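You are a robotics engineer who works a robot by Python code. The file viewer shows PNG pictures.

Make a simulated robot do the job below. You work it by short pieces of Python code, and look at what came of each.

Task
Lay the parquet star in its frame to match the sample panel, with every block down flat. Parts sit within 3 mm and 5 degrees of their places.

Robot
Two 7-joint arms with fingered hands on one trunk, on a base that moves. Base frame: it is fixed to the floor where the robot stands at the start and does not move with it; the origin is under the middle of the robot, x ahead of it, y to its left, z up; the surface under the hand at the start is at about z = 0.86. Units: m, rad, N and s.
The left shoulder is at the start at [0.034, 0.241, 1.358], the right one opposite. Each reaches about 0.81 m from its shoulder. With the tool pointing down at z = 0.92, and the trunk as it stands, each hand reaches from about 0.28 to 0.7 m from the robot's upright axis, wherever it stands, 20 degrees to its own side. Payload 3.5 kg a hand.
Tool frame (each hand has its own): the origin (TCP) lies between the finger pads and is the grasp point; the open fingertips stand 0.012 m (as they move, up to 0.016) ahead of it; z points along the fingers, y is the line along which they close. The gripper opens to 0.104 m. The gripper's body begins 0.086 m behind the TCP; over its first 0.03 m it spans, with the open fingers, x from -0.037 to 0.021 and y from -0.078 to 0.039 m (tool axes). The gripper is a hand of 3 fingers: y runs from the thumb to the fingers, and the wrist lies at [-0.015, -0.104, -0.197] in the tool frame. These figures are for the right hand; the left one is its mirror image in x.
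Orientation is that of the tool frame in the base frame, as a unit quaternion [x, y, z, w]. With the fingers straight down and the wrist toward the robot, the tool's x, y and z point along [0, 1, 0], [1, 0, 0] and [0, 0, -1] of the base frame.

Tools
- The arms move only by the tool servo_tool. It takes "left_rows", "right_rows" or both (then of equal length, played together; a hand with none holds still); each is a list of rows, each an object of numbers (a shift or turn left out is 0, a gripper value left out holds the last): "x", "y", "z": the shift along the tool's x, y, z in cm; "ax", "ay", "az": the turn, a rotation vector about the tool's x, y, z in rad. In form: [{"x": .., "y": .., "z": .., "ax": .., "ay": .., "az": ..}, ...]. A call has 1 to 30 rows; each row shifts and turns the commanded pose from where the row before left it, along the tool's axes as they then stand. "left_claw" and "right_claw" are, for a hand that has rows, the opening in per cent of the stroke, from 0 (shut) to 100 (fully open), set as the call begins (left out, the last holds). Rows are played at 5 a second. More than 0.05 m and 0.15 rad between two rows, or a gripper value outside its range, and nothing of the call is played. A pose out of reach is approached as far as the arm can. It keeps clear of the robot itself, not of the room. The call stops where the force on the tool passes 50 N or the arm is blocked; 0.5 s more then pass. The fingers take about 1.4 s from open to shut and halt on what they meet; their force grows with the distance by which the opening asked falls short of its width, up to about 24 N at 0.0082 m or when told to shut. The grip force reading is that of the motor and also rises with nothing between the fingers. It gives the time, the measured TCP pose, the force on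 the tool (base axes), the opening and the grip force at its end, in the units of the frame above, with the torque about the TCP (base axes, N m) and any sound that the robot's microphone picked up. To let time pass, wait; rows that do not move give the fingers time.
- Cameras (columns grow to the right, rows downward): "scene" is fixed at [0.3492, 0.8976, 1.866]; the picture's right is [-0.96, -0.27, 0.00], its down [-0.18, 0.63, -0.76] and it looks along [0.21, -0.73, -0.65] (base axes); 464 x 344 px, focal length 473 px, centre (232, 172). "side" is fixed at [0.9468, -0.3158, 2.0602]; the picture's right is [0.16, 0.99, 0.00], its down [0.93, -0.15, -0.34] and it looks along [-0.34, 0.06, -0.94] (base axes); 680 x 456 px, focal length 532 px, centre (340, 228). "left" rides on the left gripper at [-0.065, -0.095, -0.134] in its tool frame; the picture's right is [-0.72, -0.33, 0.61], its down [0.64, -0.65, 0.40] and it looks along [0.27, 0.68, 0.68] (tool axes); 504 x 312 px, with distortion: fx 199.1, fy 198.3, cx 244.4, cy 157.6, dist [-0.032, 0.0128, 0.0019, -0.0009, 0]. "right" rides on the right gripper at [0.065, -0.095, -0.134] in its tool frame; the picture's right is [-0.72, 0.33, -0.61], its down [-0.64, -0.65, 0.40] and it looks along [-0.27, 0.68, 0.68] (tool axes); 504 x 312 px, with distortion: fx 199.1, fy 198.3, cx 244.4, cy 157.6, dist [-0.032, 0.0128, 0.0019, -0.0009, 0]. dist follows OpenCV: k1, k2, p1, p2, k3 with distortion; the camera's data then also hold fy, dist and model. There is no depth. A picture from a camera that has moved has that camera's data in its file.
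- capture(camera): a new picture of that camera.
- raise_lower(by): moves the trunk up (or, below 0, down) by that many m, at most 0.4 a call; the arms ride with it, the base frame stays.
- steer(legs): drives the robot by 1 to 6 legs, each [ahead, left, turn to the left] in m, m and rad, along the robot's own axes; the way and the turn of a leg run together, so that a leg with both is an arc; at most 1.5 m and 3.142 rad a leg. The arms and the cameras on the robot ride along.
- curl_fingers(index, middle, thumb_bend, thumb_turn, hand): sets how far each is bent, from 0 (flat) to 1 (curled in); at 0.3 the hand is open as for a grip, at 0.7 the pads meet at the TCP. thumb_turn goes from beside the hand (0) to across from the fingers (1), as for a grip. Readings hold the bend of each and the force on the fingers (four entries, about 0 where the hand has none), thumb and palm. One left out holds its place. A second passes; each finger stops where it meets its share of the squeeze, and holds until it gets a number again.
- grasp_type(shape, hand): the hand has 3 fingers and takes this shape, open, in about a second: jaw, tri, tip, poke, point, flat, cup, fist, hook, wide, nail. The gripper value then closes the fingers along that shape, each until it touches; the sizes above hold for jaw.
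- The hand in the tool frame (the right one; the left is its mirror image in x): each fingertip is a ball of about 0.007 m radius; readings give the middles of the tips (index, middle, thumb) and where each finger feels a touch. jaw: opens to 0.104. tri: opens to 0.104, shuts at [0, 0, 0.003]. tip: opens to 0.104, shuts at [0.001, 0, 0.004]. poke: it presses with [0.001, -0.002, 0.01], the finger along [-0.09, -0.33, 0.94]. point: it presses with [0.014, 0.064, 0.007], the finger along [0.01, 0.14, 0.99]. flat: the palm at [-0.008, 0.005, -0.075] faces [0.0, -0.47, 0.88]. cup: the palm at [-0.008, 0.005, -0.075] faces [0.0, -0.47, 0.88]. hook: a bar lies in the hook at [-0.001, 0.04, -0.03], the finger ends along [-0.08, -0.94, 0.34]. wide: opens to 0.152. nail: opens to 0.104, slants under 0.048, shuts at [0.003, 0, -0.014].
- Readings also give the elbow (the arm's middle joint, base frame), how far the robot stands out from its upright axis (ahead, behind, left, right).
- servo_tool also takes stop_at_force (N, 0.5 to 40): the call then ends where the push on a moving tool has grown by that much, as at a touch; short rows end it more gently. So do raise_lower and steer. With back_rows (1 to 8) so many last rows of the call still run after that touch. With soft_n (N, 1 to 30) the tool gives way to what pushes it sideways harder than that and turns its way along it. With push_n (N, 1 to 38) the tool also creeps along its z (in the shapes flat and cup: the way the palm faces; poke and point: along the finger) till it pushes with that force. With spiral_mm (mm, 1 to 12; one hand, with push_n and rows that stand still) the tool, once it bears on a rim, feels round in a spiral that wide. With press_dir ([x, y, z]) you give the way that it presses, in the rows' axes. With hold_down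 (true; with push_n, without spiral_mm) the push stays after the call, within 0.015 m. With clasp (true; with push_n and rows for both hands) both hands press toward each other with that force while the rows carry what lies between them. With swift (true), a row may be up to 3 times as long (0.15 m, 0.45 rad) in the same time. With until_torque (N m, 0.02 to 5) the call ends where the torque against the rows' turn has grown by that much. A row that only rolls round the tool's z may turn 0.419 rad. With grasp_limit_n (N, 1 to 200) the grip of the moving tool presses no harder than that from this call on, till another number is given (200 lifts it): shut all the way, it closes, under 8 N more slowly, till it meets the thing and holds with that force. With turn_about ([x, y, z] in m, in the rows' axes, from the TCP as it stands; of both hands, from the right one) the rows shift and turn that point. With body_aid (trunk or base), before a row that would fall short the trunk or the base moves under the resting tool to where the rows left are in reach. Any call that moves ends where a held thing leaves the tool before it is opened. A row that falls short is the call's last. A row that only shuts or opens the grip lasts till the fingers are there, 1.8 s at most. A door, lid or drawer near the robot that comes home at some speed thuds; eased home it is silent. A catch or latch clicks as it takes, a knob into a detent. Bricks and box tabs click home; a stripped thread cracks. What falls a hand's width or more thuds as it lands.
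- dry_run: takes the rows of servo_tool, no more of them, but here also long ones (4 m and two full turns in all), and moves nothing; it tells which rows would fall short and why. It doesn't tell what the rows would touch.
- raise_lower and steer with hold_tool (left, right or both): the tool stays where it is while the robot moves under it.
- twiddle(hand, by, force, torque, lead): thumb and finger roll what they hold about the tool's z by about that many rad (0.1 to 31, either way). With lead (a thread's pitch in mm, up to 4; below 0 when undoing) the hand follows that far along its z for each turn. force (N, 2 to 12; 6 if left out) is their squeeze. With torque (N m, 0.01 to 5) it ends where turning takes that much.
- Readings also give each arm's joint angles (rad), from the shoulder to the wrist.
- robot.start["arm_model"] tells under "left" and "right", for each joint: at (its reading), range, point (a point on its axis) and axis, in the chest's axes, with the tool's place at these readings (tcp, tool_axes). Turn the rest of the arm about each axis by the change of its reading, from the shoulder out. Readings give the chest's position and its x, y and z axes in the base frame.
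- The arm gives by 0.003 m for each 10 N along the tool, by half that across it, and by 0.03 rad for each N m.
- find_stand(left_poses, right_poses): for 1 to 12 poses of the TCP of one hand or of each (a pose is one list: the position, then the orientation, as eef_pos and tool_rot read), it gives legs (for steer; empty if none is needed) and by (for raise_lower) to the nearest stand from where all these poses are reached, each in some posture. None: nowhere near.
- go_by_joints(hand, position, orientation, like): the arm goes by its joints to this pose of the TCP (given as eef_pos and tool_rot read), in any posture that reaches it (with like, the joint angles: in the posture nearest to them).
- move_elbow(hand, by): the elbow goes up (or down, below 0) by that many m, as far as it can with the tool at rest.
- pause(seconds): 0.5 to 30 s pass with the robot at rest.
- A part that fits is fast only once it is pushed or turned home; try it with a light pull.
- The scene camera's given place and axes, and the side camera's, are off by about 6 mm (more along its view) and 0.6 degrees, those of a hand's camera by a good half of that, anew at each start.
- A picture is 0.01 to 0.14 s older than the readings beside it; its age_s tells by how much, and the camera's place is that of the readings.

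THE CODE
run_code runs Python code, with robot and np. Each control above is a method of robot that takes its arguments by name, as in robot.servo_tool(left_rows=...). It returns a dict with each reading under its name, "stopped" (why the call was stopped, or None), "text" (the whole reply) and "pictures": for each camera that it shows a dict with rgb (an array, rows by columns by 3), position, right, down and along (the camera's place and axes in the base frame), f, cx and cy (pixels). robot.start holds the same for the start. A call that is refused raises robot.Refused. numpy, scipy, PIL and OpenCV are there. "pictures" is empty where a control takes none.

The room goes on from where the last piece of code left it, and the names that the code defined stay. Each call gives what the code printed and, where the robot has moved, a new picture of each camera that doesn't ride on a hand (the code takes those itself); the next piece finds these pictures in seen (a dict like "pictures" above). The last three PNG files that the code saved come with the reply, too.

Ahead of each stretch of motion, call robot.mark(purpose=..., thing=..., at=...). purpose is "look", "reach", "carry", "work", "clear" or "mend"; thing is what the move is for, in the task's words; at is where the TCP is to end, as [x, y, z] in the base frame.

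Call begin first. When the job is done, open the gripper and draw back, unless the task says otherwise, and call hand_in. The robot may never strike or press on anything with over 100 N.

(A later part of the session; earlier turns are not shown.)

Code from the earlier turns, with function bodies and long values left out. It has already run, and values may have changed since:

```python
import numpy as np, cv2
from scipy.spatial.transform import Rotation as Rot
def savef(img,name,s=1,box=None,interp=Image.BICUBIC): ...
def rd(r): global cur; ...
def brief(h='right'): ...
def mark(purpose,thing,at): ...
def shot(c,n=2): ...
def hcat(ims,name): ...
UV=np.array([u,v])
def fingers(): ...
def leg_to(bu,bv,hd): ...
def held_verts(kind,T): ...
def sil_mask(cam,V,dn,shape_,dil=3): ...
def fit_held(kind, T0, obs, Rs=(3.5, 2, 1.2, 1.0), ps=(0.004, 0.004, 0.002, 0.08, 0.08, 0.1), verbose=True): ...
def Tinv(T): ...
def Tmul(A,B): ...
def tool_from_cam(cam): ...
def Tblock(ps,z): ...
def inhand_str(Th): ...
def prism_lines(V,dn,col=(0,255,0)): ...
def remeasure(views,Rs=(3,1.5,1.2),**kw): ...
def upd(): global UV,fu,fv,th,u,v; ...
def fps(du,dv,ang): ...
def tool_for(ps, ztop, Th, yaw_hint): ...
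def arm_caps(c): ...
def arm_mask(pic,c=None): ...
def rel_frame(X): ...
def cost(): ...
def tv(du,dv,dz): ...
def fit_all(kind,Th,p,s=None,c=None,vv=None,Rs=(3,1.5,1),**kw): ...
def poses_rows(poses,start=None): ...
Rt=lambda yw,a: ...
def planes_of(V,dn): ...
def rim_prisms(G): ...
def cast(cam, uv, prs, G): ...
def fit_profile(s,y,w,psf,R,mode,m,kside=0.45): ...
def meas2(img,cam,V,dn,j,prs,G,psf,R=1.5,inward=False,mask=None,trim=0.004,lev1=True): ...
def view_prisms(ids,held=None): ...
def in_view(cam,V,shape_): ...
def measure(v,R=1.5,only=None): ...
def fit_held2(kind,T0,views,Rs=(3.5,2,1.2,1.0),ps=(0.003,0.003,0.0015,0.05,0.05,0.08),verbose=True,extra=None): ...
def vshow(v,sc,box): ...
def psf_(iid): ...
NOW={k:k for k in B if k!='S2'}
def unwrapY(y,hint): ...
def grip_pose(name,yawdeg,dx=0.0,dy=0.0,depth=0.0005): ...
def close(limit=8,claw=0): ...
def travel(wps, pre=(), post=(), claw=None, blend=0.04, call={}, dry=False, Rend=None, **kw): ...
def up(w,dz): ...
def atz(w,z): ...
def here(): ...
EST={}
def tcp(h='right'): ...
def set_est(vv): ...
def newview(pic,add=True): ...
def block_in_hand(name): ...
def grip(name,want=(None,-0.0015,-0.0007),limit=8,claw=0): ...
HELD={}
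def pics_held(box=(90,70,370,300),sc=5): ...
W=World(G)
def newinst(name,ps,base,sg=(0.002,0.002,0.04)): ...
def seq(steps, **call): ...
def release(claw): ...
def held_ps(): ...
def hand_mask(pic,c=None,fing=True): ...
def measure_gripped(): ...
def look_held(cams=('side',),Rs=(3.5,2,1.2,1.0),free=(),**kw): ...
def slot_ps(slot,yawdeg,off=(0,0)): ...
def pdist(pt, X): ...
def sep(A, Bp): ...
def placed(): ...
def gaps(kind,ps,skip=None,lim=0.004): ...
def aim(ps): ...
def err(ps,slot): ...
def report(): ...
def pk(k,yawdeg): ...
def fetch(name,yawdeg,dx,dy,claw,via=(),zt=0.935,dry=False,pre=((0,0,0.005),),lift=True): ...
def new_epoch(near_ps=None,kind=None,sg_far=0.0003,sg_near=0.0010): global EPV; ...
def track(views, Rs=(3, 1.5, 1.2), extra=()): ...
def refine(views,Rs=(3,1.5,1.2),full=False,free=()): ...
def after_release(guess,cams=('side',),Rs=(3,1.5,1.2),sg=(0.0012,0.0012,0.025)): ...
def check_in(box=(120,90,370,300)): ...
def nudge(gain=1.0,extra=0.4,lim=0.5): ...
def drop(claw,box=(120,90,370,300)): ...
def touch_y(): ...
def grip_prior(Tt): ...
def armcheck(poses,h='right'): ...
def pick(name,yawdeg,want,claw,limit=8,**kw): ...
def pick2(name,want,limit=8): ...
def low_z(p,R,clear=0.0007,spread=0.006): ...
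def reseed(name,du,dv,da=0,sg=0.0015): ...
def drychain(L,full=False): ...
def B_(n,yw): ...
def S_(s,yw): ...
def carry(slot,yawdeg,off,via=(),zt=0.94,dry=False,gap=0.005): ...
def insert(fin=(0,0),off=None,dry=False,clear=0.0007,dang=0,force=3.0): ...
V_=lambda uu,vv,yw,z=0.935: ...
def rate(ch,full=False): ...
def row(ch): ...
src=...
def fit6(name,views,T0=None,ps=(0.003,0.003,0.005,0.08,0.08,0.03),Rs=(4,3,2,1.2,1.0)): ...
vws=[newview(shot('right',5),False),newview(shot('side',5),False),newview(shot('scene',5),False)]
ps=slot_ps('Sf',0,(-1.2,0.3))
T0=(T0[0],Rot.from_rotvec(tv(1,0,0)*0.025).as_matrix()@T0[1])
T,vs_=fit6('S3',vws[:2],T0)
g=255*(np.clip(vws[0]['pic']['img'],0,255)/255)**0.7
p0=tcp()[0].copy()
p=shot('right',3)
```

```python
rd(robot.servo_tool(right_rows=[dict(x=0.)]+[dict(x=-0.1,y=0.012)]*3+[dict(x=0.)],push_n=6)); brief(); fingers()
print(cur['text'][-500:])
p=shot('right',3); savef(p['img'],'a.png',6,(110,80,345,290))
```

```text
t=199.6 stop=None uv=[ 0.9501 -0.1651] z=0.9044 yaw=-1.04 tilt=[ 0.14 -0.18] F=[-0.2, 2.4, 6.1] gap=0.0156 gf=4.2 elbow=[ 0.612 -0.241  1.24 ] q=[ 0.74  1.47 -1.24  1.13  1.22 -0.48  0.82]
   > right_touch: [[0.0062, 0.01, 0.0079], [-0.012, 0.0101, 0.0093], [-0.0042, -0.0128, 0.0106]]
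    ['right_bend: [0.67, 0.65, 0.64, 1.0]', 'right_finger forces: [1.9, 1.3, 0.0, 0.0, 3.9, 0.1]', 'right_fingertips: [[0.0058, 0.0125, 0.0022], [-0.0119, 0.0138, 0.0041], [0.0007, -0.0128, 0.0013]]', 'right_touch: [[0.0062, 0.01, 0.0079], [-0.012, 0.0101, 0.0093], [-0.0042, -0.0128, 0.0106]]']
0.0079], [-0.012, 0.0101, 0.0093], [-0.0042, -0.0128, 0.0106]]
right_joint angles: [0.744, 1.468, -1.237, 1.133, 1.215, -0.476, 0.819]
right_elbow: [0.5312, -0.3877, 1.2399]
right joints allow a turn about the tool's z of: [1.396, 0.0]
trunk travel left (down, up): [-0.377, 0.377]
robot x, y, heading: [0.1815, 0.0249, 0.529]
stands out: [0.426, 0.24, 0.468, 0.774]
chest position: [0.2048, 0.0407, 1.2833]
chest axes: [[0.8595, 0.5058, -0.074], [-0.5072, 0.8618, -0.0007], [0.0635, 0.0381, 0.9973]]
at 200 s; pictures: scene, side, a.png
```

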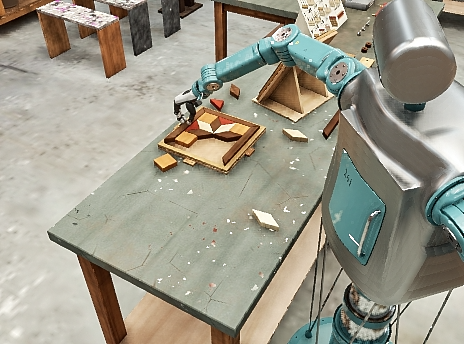

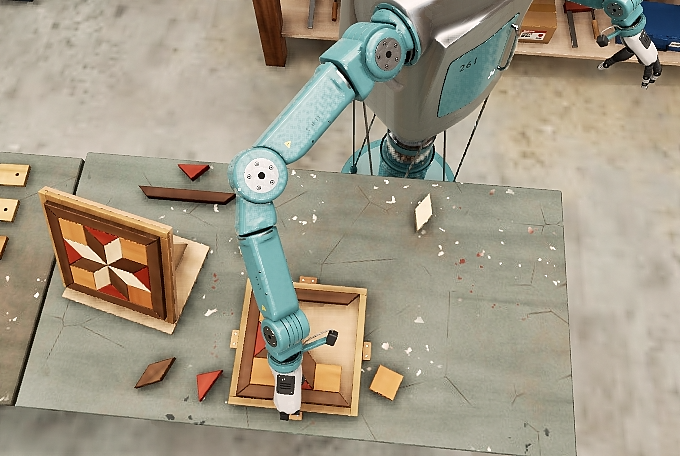

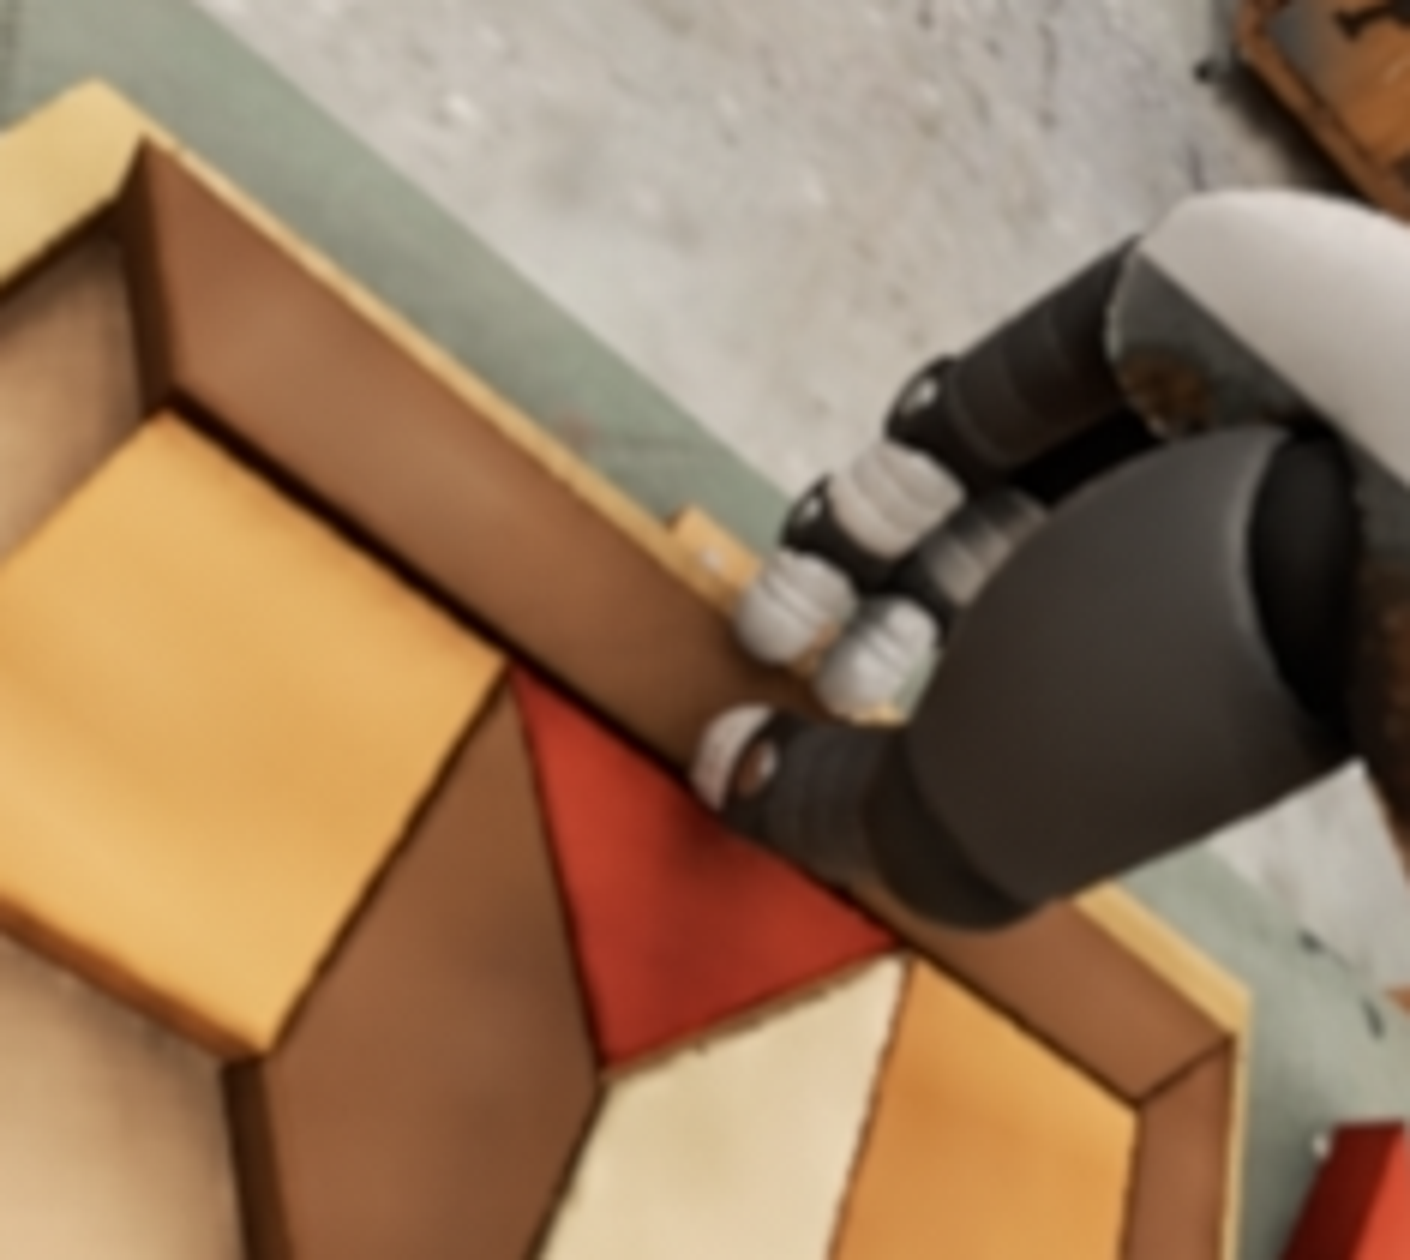

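```python
rd(robot.servo_tool(right_rows=[dict(x=-0.09,y=0.015)]*4+[dict(x=0.)],push_n=6)); brief(); fingers()
p=shot('right',3); savef(p['img'],'a.png',6,(110,80,345,290))
```

```text
t=200.8 stop=None uv=[ 0.9514 -0.1705] z=0.9026 yaw=-0.88 tilt=[-0.02 -0.16] F=[1.4, 0.2, 4.6] gap=0.0151 gf=4.3 elbow=[ 0.614 -0.243  1.242] q=[ 0.73  1.46 -1.24  1.12  1.23 -0.46  0.8 ]
   > right_touch: [-, [-0.0144, 0.0108, 0.0115], [-0.0049, -0.0129, 0.0098]]
    ['right_bend: [0.68, 0.65, 0.64, 1.0]', 'right_finger forces: [0.0, 1.5, 0.0, 0.0, 4.3, 0.0]', 'right_fingertips: [[0.0062, 0.0113, 0.0035], [-0.0119, 0.0138, 0.0041], [0.0005, -0.0117, 0.0018]]', 'right_touch: [-, [-0.0144, 0.0108, 0.0115], [-0.0049, -0.0129, 0.0098]]']
at 201 s; pictures: scene, side, a.png
```

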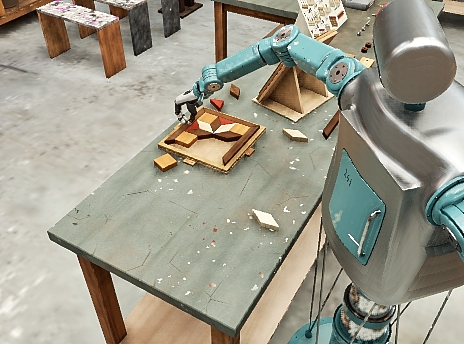

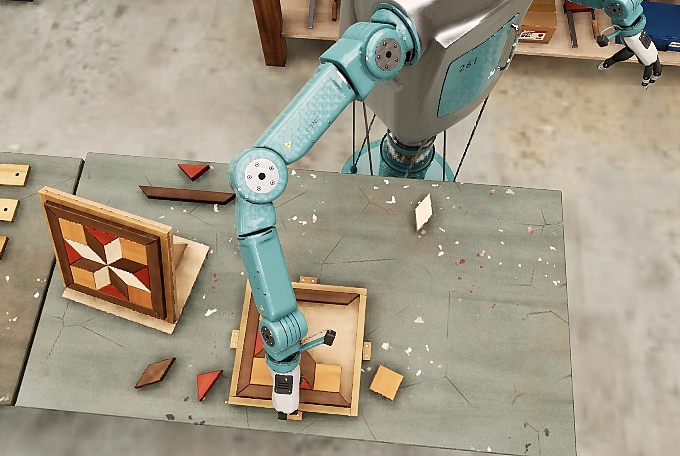

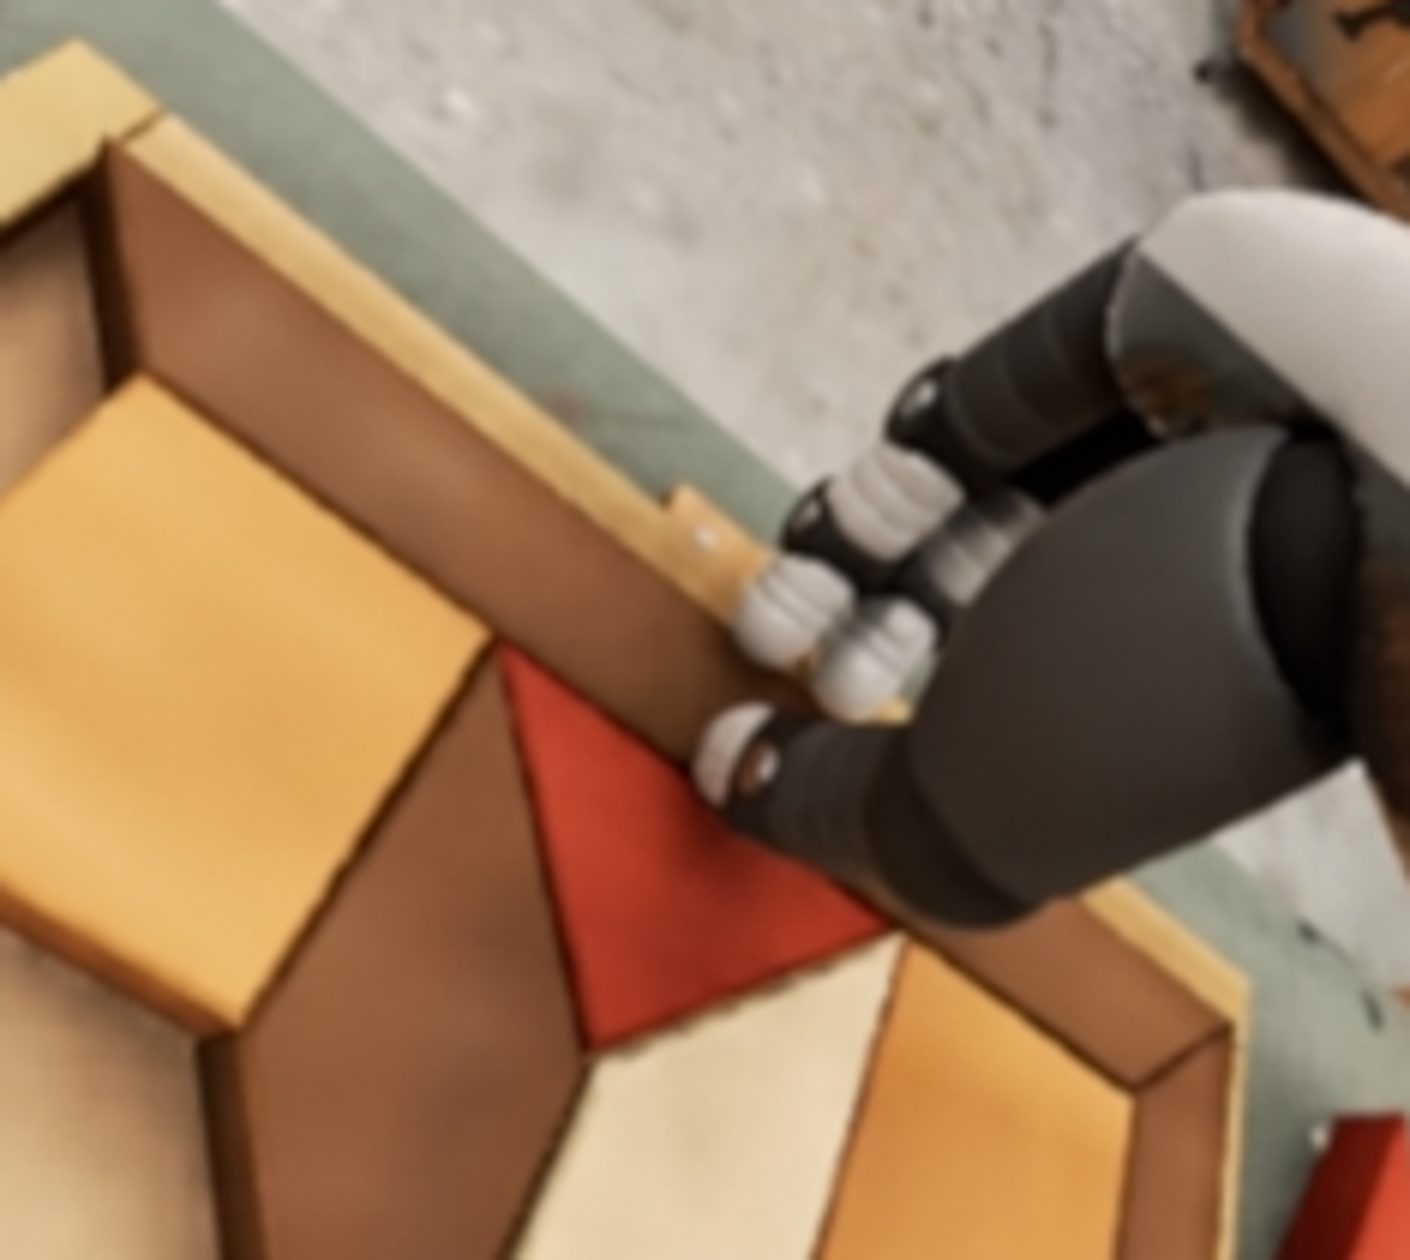

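```python
new_epoch(W.I[NOW['S3']]['ps'],'S'); reseed('S3',-1.0,-0.3,0.2,0.001)
vv=newview(shot('right',3)); oth=newview(shot('side',3)); track([vv,oth]); set_est(vv); HELD['views']=[vv,oth]; report(); pics_held((100,70,345,290),5)
T,vs_=fit6('S3',[vv,oth],Rs=(2,1.2,1.0))
for via in [[(0.56,-0.27,0)],[(0.7,-0.2,0),(0.53,-0.28,0)],[(0.6,-0.22,30)]]:
    fetch('T1',4,0.0025,0.005,56,dry=True,via=[V_(*x) for x in via])
```

```text
views [('right', 154, 0.13, [-0.8, 0.2, -0.4, -1.7, -0.9, 1.5]), ('side', 122, 0.13, '')]
   S2 Sr [-0.09 -1.6  -0.54] {'Sn': 2.6, 'Qnr': 0.4, 'Tr': 1.4, 'd6': 1.8, 'Qfr': 0.9, 'Sf': 2.4}
   S4 Sn [-0.88  1.07 -0.19] {'Sr': 2.6, 'Qnr': 0.4, 'd4': -0.4}
   Q2 Qnr [-0.98 -0.68  0.41] {'Sr': 0.4, 'Sn': 0.4, 'd4': 1.4, 'd5': 0.4, 'Tr': 0.4}
   D2 d4 [-2.75  1.25  1.6 ] {'Sn': -0.4, 'Qnr': 1.4, 'd5': 1.0, 'd0': 1.4}
   L4 d5 [-1.27  1.74  0.59] {'Qnr': 0.4, 'd4': 1.0, 'Tr': 1.4, 'd6': -0.7, 'd7': 0.6, 'd0': 0.5}
   T3 Tr [-1.68 -0.52 -0.05] {'Sr': 1.4, 'Qnr': 0.4, 'd5': 1.4, 'd6': -0.4, 'Qfr': 0.8}
   D3 d6 [-2.35 -1.17  0.57] {'Sr': 1.8, 'd5': -0.7, 'Tr': -0.4, 'Qfr': 0.2, 'd7': 0.7}
   Q3 Qfr [-2.4  -1.52  0.31] {'Sr': 0.9, 'Tr': 0.8, 'd6': 0.2, 'd7': 0.6, 'Tf': 2.0, 'Sf': 2.6}
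   L3 d7 [-2.17 -0.73 -0.7 ] {'d5': 0.6, 'd6': 0.7, 'Qfr': 0.6, 'd0': 1.9, 'Tf': 0.6, 'Sf': 2.7}
   D1 d0 [-2.5   0.84 -1.06] {'d4': 1.4, 'd5': 0.5, 'd7': 1.9, 'Qfl': -1.3, 'Tf': 1.4, 'Sf': 1.9}
   Q1 Qfl [-1.5  -0.83  0.07] {'d0': -1.3, 'Tf': 1.3, 'Sf': 0.7}
   T2 Tf [-2.42 -0.48 -0.87] {'Qfr': 2.0, 'd7': 0.6, 'd0': 1.4, 'Qfl': 1.3, 'Sf': 1.5}
   S3 Sf [-0.8   0.13  0.38] {'Sr': 2.4, 'Qfr': 2.6, 'd7': 2.7, 'd0': 1.9, 'Qfl': 0.7, 'Tf': 1.5}
   held n [25, 5] mad 0.46 sd [0.28 0.22 0.43] [0.29 0.39 0.19]
   bottom corners [[95.4, 96.3], [94.1, -94.4], [119.3, -120.1], [121.0, 121.6]] over floor [-1.1  0.2 -0.7 -2.4] top [[96.2, 96.4], [94.8, -94.3], [120.1, -120.0], [121.8, 121.7]]
NOT MOVED: 20 every row is in reach elbow min z 1.245 panel 0.117 ik err 0.0821 elbow end [ 0.35 -0.35  1.37]
NOT MOVED: 21 every row is in reach elbow min z 1.245 panel 0.117 ik err 0.0821 elbow end [ 0.35 -0.35  1.37]
NOT MOVED: 21 every row is in reach elbow min z 1.245 panel 0.112 ik err 0.0821 elbow end [ 0.35 -0.35  1.37]
at 201 s; pictures: scene, side, a.png, b.png
```

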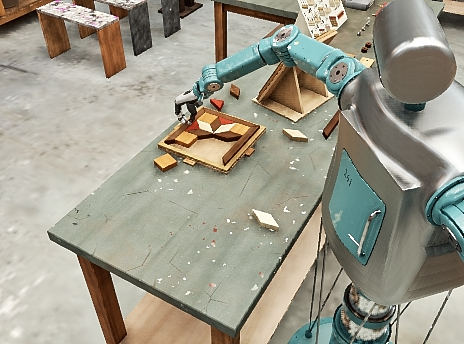

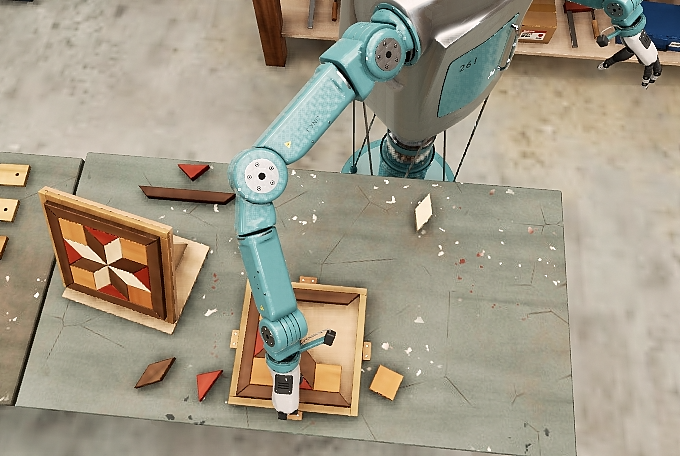

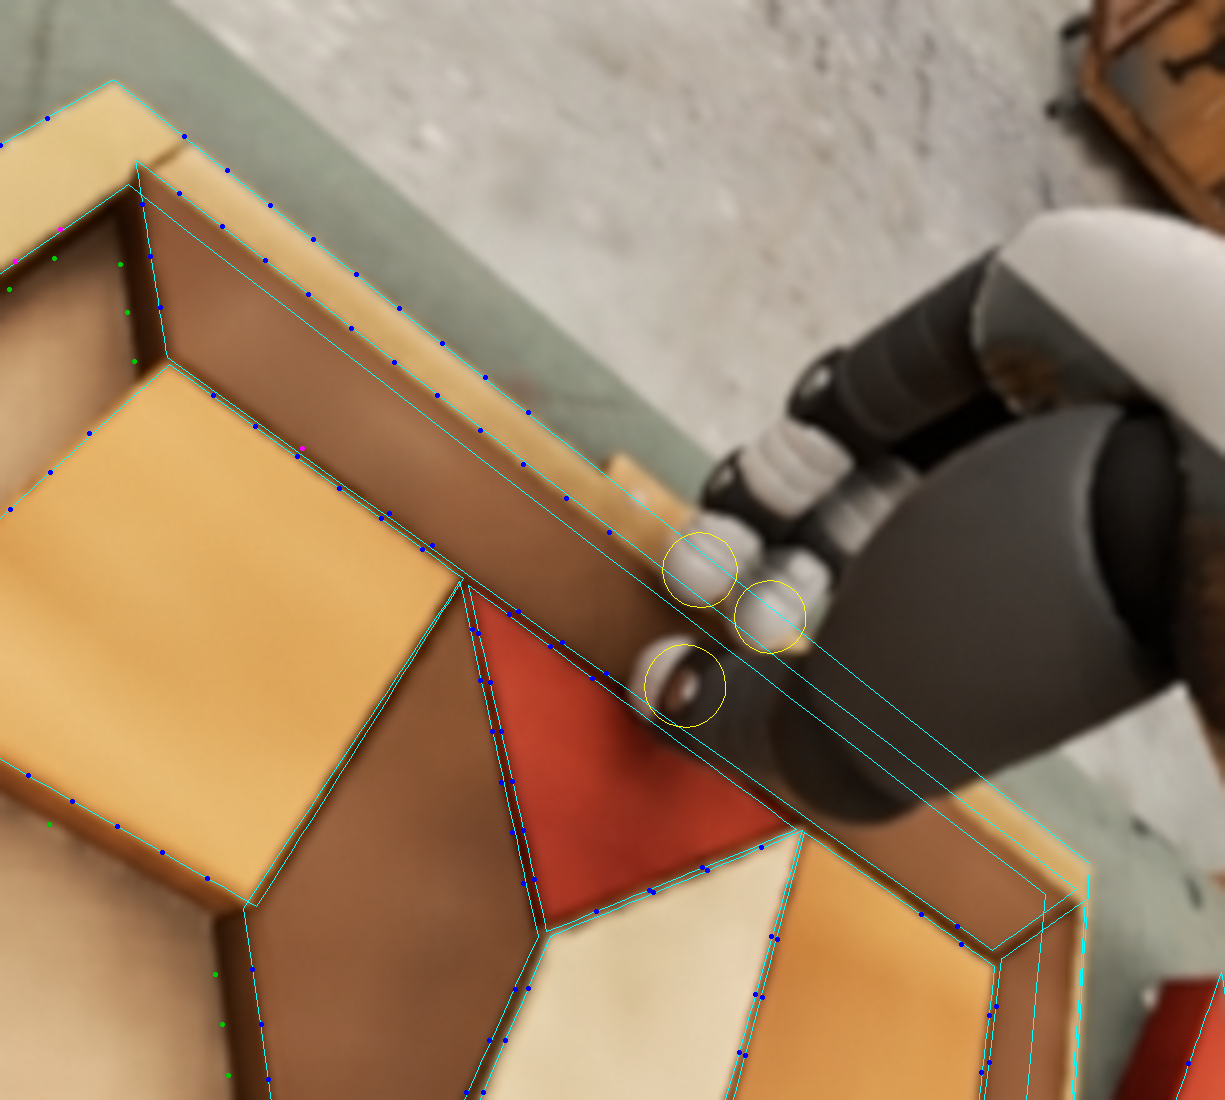

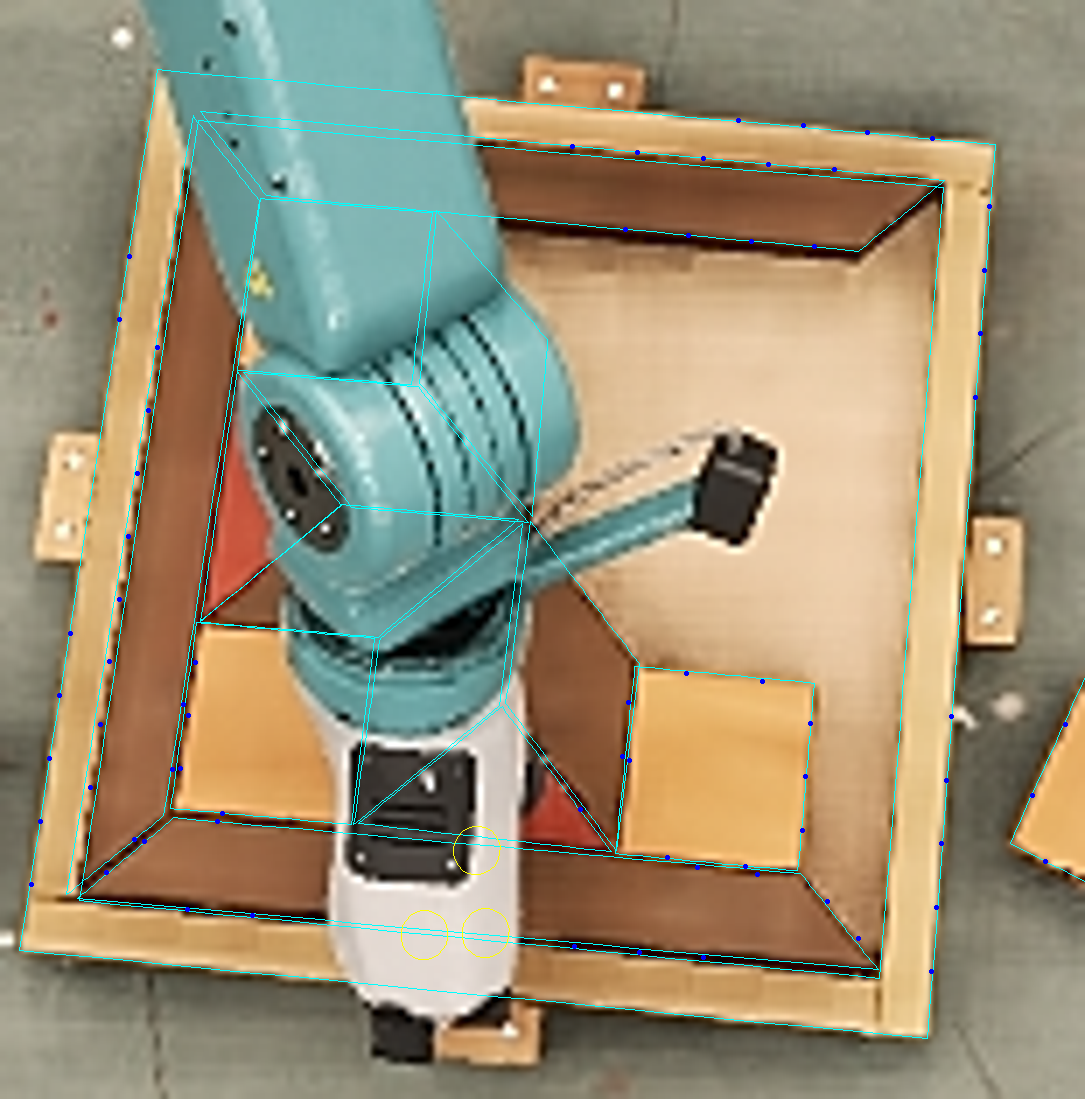

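```python
mark('clear','border strip',tcp()[0]+[0,0,0.012]); seq([(0,0,4),(0,0,8)]); EST.clear()
r=fetch('T1',4,0.0025,0.001,56,via=[V_(0.56,-0.27,0)],pre=())
vshow(HELD['views'][0],5,(130,90,350,300)).save('a.png'); vshow(HELD['views'][1],7,(225,268,380,425)).save('b.png'); report()
```

```text
t=202.0 stop=stopped in row 2 (right hand): the held thing left the tool; the commanded pose is now the measured one uv=[ 0.9517 -0.1718] z=0.9106 yaw=-1.04 tilt=[0. 0.] F=[-0.2, -0.8, -0.5] gap=0.0122 gf=3.9 elbow=[ 0.61  -0.247  1.248] q=[ 0.74  1.48 -1.23  1.14  1.24 -0.48  0.79]
   > stopped in row 2 (right hand): the held thing left the tool; the commanded pose is now the measured one
t=208.2 stop=None uv=[ 0.4459 -0.48  ] z=0.8794 yaw=4.34 tilt=[ 0.15 -0.18] F=[0.2, -0.2, 1.0] gap=0.0577 gf=0.0 elbow=[ 0.2   -0.266  1.133] q=[-0.98 -0.02  1.52  1.38  1.68 -1.13 -1.2 ]
   rows 20 miss mm [ 0.52  1.03 -0.87] yaw deg 0.06
   views [('right', 44, 0.12, [0.1, 0.3, -0.2, 0.2, 0.3, -0.0]), ('side', 195, 0.14, '')]
    in hand mm [-3.35 -0.87 -0.13] tilt(x,y) [0.11 0.22] ang -0.23 z by readings -0.24
   S2 Sr [-0.28 -1.47 -0.39] {'Sn': 2.6, 'Qnr': 0.6, 'Tr': 1.4, 'd6': 1.7, 'Qfr': 1.2, 'Sf': 2.5}
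   S4 Sn [-0.89  1.07 -0.2 ] {'Sr': 2.6, 'Qnr': 0.4, 'd4': -0.4}
   Q2 Qnr [-1.02 -0.67  0.39] {'Sr': 0.6, 'Sn': 0.4, 'd4': 1.4, 'd5': 0.4, 'Tr': 0.5}
   D2 d4 [-2.83  1.33  1.61] {'Sn': -0.4, 'Qnr': 1.4, 'd5': 1.1, 'd0': 1.5}
   L4 d5 [-1.31  1.77  0.59] {'Qnr': 0.4, 'd4': 1.1, 'Tr': 1.5, 'd6': -0.7, 'd7': 0.8, 'd0': 0.5}
   T3 Tr [-1.66 -0.48 -0.04] {'Sr': 1.4, 'Qnr': 0.5, 'd5': 1.5, 'd6': -0.4, 'Qfr': 0.8}
   D3 d6 [-2.38 -1.06  0.65] {'Sr': 1.7, 'd5': -0.7, 'Tr': -0.4, 'Qfr': 0.2, 'd7': 0.8}
   Q3 Qfr [-2.1  -1.2  -0.18] {'Sr': 1.2, 'Tr': 0.8, 'd6': 0.2, 'd7': 0.6, 'Tf': 2.0, 'Sf': 2.2}
   L3 d7 [-2.01 -0.62 -0.72] {'d5': 0.8, 'd6': 0.8, 'Qfr': 0.6, 'd0': 1.9, 'Tf': 0.6, 'Sf': 2.7}
   D1 d0 [-2.46  0.87 -1.07] {'d4': 1.5, 'd5': 0.5, 'd7': 1.9, 'Qfl': -1.3, 'Tf': 1.3, 'Sf': 2.0}
   Q1 Qfl [-1.42 -0.78  0.08] {'d0': -1.3, 'Tf': 1.2, 'Sf': 0.8}
   T2 Tf [-2.36 -0.36 -0.82] {'Qfr': 2.0, 'd7': 0.6, 'd0': 1.3, 'Qfl': 1.2, 'Sf': 1.6}
   S3 Sf [-0.66  0.26  0.36] {'Sr': 2.5, 'Qfr': 2.2, 'd7': 2.7, 'd0': 2.0, 'Qfl': 0.8, 'Tf': 1.6}
at 208 s; pictures: scene, side, a.png, b.png
```

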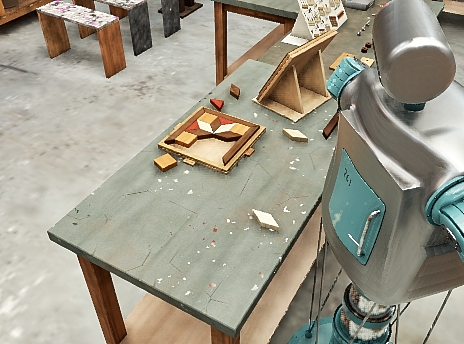

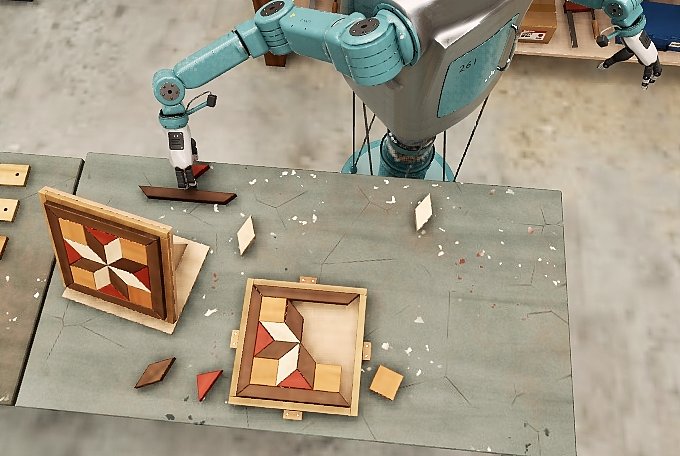

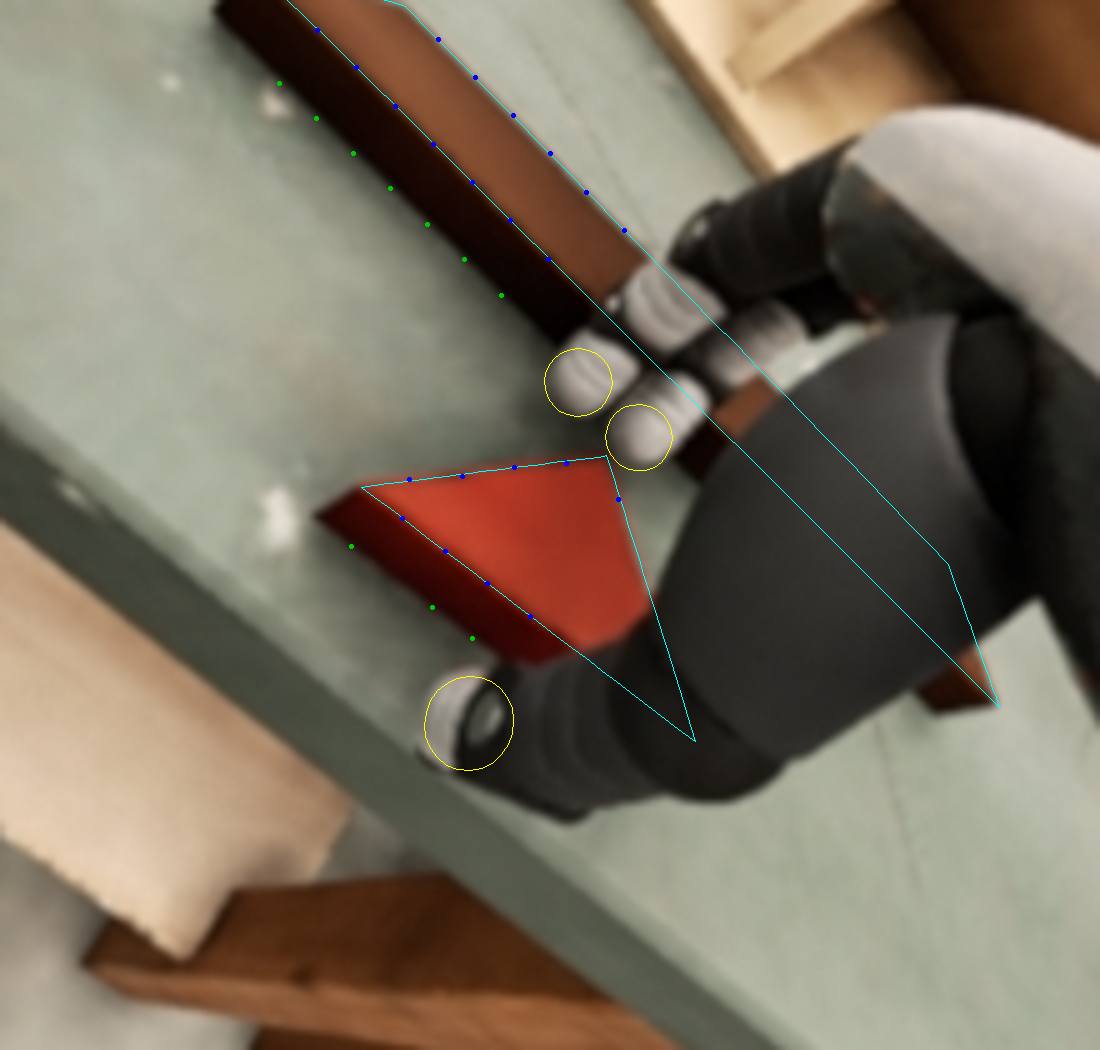

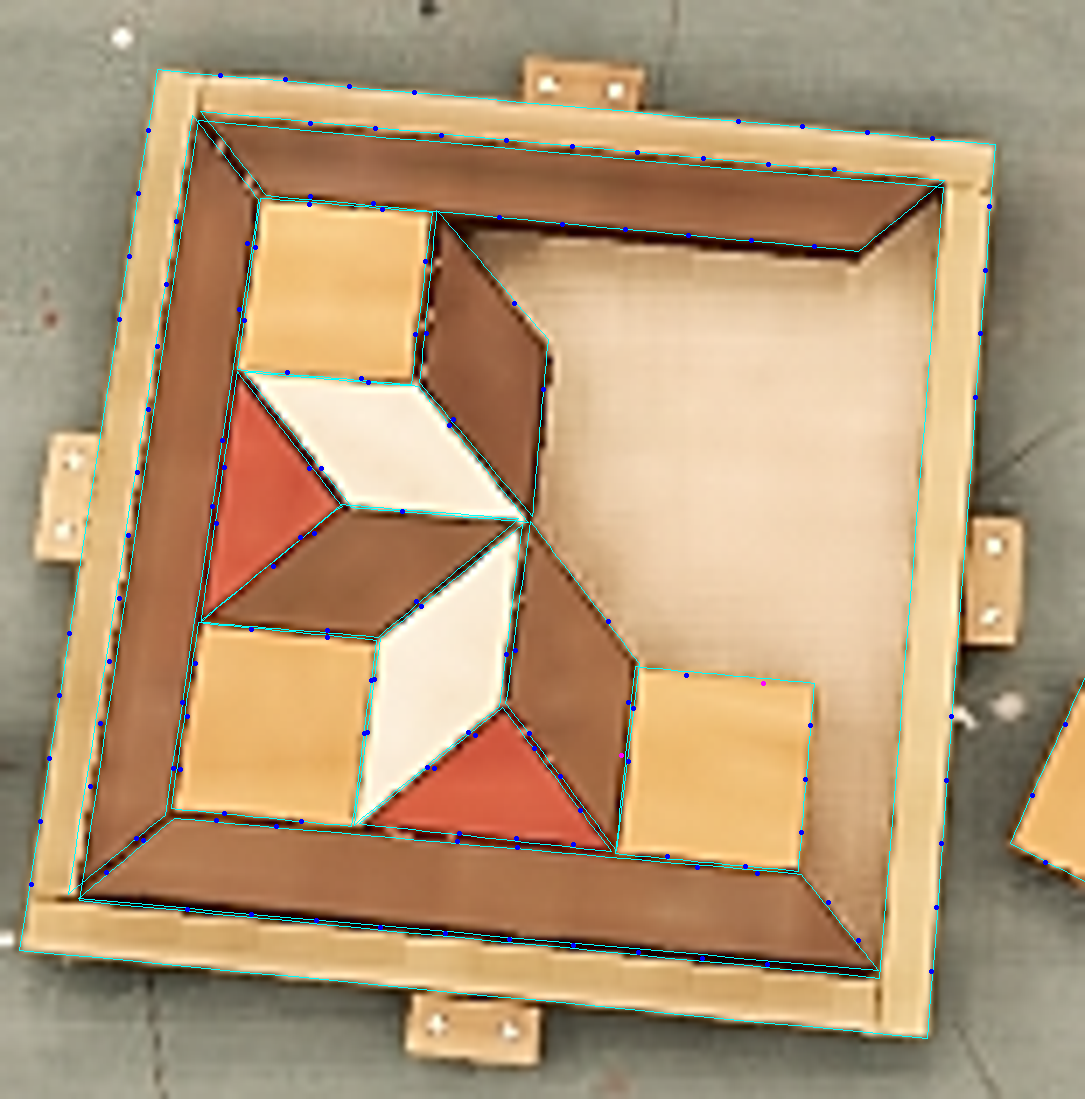

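```python
grip('T1',want=(None,None,None),limit=8); measure_gripped(); vshow(HELD['views'][0],6,(140,110,320,280)).save('c.png')
for off in [(2.5,9),(2,9),(2,10),(3,11)]: print(off,gaps('T',slot_ps('Tn',0,off),lim=0.01))
print('fin',gaps('T',slot_ps('Tn',0,(0.2,0))))
carry('Tn',0,(2,10),dry=True,via=[V_(0.55,-0.28,2,0.94)])
```

```text
before in hand mm [-3.35 -0.87 -0.13] tilt(x,y) [0.11 0.22] ang -0.23 fix [0 0 0]
t=209.9 stop=None uv=[ 0.446  -0.4799] z=0.8794 yaw=4.25 tilt=[-0.01 -0.16] F=[0.6, 0.0, -0.2] gap=0.0297 gf=8.1 elbow=[ 0.203 -0.265  1.13 ] q=[-0.98 -0.02  1.52  1.38  1.68 -1.13 -1.2 ]
   > right_touch: [[0.004, 0.0167, 0.0043], [-0.0077, 0.0174, 0.0042], [0.001, -0.017, 0.0026]]
    ['right_bend: [0.6, 0.59, 0.58, 1.0]', 'right_finger forces: [2.4, 2.6, 0.0, 0.0, 4.5, 0.0]', 'right_fingertips: [[0.0057, 0.0207, 0.0034], [-0.0107, 0.0207, 0.0038], [-0.0002, -0.0227, 0.0024]]', 'right_touch: [[0.004, 0.0167, 0.0043], [-0.0077, 0.0174, 0.0042], [0.001, -0.017, 0.0026]]']
   views [('right', 38, 0.12, [0.1, 0.3, -0.1, 0.2, -0.2, 1.2]), ('side', 198, 0.14, '')]
   gripped in hand mm [-2.21 -0.99 -0.24] tilt(x,y) [0.07 0.2 ] ang 2.23
(2.5, 9) {'Sn': 3.9, 'd4': 2.1}
(2, 9) {'Sn': 3.4, 'd4': 2.4}
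(2, 10) {'Sn': 3.4, 'd4': 3.1}
(3, 11) {'Sn': 4.4, 'd4': 3.1}
fin {'Sn': 1.6, 'Qnr': 2.2, 'd4': -2.7}
NOT MOVED: 16 every row is in reach elbow min z 1.034 panel 0.119 ik err 0.0001 elbow end [ 0.4  -0.24  1.03]
at 210 s; pictures: scene, side, c.png
```

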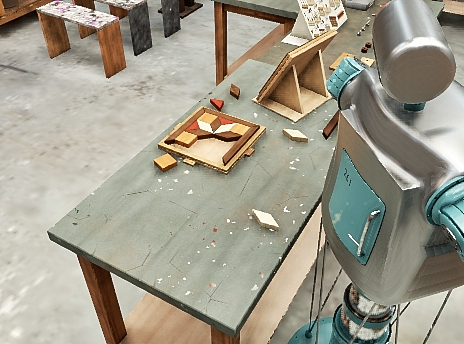

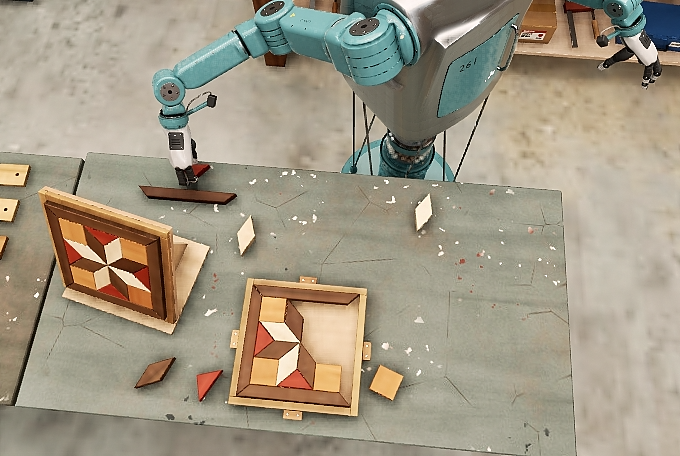

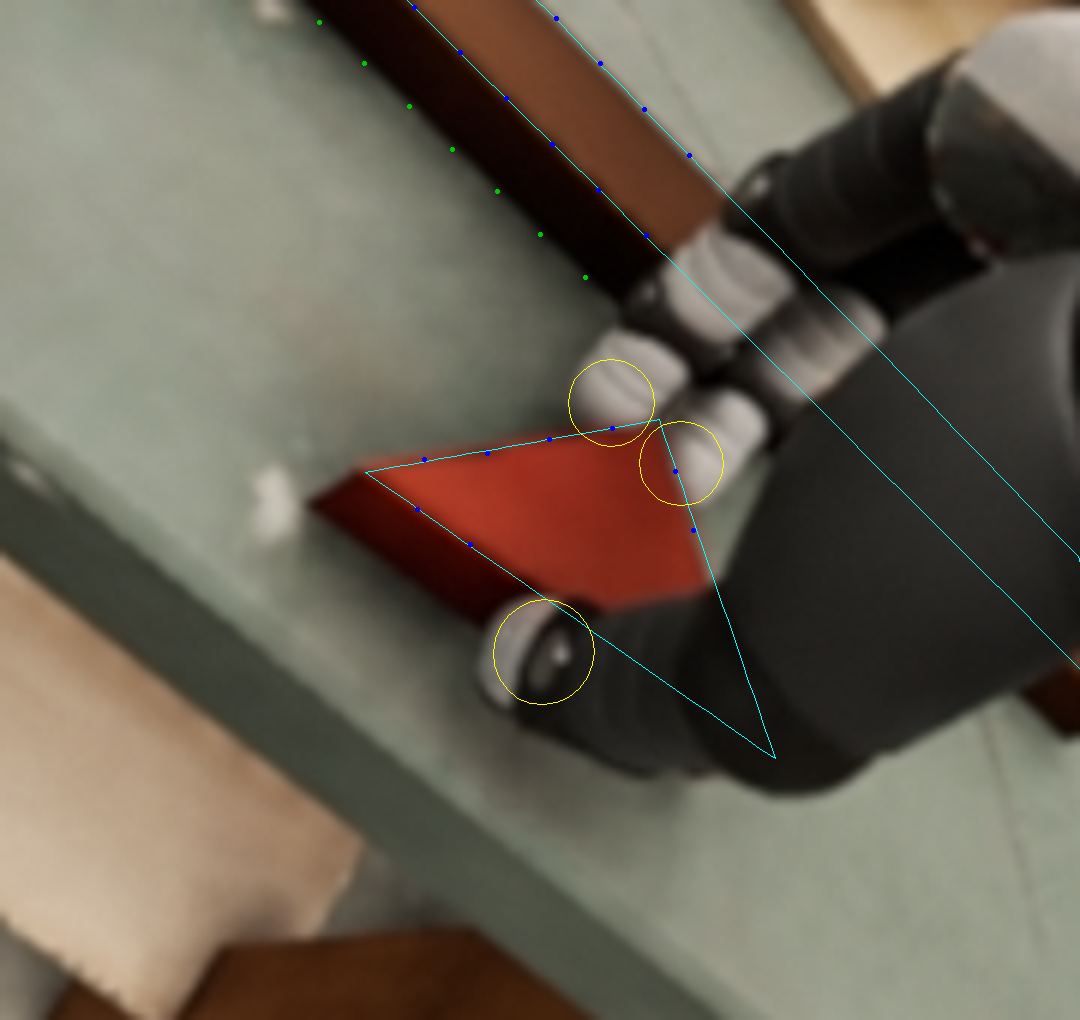

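```python
src='''
def insert2(path,dry=False,clear=0.0007,dang=0,force=4.0,lift=0.0,step=2.5,over=0.5):
    PS=[slot_ps(HELD['slot'],HELD['yaw'],o) for o in path]
    for ps in PS: ps[2]+=np.radians(dang)
    p,R=tcp(); A=[aim(ps) for ps in PS]; R1,dy=A[0][1],A[0][2]; P_=[a[0] for a in A]
    z=max([low_z(q,R1,clear) for q in P_]+[low_z((q+r_)/2,R1,clear) for q,r_ in zip(P_[:-1],P_[1:])]); dz=(z+lift-p[2])*1000
    a=UV@(P_[0]-p)[:2]*1000; ms=np.clip(0.35*HELD['miss']+0.25*(UV@(p-HELD['hov'][:3])[:2]*1000),-1,1)
    print('   fix',a.round(2),'slack',ms.round(2),'yaw %.2f down %.1f'%(dy,dz),'gaps',[gaps(HELD['kind'],ps) for ps in PS])
    if dry: return
    a=a+ms; d1=max(dz*0.2,-2); m=max(1,int(np.ceil(abs(dz-d1)/4.9))); st=[(a[0],a[1],d1,dy)]+[(0,0,(dz-d1)/m)]*m
    for i in range(1,len(P_)):
        b=UV@(P_[i]-P_[i-1])[:2]*1000
        if i==len(P_)-1 and np.linalg.norm(b)>1: b=b*(1+over/np.linalg.norm(b))
        n=max(1,int(np.ceil(np.linalg.norm(b)/step))); st+=[(b[0]/n,b[1]/n,0)]*n
    seq(st,stop_at_force=force); fingers(); HELD['fin']=PS[-1]
'''
open('lib17.py','a').write(src); exec(src)
r=carry('Tn',0,(1.8,9.5),via=[V_(0.55,-0.28,2,0.94)])
if r is not None:
    T=look_held(); pics_held((120,90,370,300),5); insert2([(1.8,9.5),(-0.5,2.2),(0.9,-0.5)],dry=True); report()
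```

```text
t=213.6 stop=None uv=[ 0.7655 -0.1578] z=0.9135 yaw=-2.03 tilt=[-0.3   0.21] F=[0.3, -0.7, 0.0] gap=0.0282 gf=8.4 elbow=[ 0.403 -0.256  1.048] q=[-0.45  0.48  0.81  2.05  0.46 -1.29  0.44]
   > right_touch: [[0.0028, 0.0155, 0.004], [-0.0086, 0.0161, 0.0039], [-0.0001, -0.0163, 0.0027]]
   rows 16 miss mm [-1.14 -1.3  -1.1 ] yaw deg 0.2
    ['right_bend: [0.61, 0.6, 0.58, 1.0]', 'right_finger forces: [3.4, 4.0, 0.0, 0.0, 6.3, 0.0]', 'right_fingertips: [[0.0071, 0.0195, 0.0036], [-0.0122, 0.0196, 0.0048], [-0.0002, -0.0227, 0.0024]]', 'right_touch: [[0.0028, 0.0155, 0.004], [-0.0086, 0.0161, 0.0039], [-0.0001, -0.0163, 0.0027]]']
   views [('right', 143, 0.16, [-0.4, -1.2, 0.7, -2.0, -3.1, 0.8])]
   held n [9] mad 0.24 sd [0.44 0.33 0.52] [0.91 0.66 0.78]
   hand only  in hand mm [-2.11 -1.11 -0.23] tilt(x,y) [0.16 0.44] ang -0.70
   held n [9, 0] mad 0.24 sd [0.44 0.33 0.52] [0.91 0.66 0.78]
   all        in hand mm [-2.11 -1.11 -0.24] tilt(x,y) [0.16 0.44] ang -0.71
   bottom corners (frame mm) [[-55.0, 8.1], [-91.6, 48.6], [-95.4, -28.5]] over floor [20.7 20.9 21.4]
   fix [-0.02  0.3 ] slack [-0.23 -0.61] yaw 2.83 down -7.7 gaps [{'Sn': 3.0, 'd4': 2.9}, {'Sn': 0.8, 'd4': -0.6}, {'Sn': 2.2, 'Qnr': 1.6, 'd4': -3.5}]
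   S2 Sr [-0.43 -1.62 -0.16] {'Sn': 2.7, 'Qnr': 1.2, 'Tr': 1.8, 'd6': 1.8, 'Qfr': 1.3, 'Sf': 2.6}
   S4 Sn [-0.7   0.94 -0.18] {'Sr': 2.7, 'Qnr': 0.6, 'd4': -0.7}
   Q2 Qnr [-0.69 -0.6   0.26] {'Sr': 1.2, 'Sn': 0.6, 'd4': 1.2, 'd5': 0.0, 'Tr': 0.3}
   D2 d4 [-2.88  1.26  1.64] {'Sn': -0.7, 'Qnr': 1.2, 'd5': 1.1, 'd0': 1.4}
   L4 d5 [-1.31  1.79  0.6 ] {'Qnr': 0.0, 'd4': 1.1, 'Tr': 1.5, 'd6': -0.8, 'd7': 0.9, 'd0': 0.7}
   T3 Tr [-1.64 -0.44 -0.04] {'Sr': 1.8, 'Qnr': 0.3, 'd5': 1.5, 'd6': -0.4, 'Qfr': 0.9}
   D3 d6 [-2.41 -0.95  0.74] {'Sr': 1.8, 'd5': -0.8, 'Tr': -0.4, 'Qfr': 0.2, 'd7': 0.9}
   Q3 Qfr [-2.03 -1.08 -0.21] {'Sr': 1.3, 'Tr': 0.9, 'd6': 0.2, 'd7': 0.6, 'Tf': 2.1, 'Sf': 2.2}
   L3 d7 [-1.96 -0.53 -0.77] {'d5': 0.9, 'd6': 0.9, 'Qfr': 0.6, 'd0': 1.8, 'Tf': 0.7, 'Sf': 2.7}
   D1 d0 [-2.5   0.92 -1.17] {'d4': 1.4, 'd5': 0.7, 'd7': 1.8, 'Qfl': -1.3, 'Tf': 1.2, 'Sf': 2.3}
   Q1 Qfl [-1.44 -0.74  0.07] {'d0': -1.3, 'Tf': 1.1, 'Sf': 1.3}
   T2 Tf [-2.34 -0.23 -0.79] {'Qfr': 2.1, 'd7': 0.7, 'd0': 1.2, 'Qfl': 1.1, 'Sf': 1.9}
   S3 Sf [-0.51  0.65  0.18] {'Sr': 2.6, 'Qfr': 2.2, 'd7': 2.7, 'd0': 2.3, 'Qfl': 1.3, 'Tf': 1.9}
at 214 s; pictures: scene, side, a.png, b.png
```

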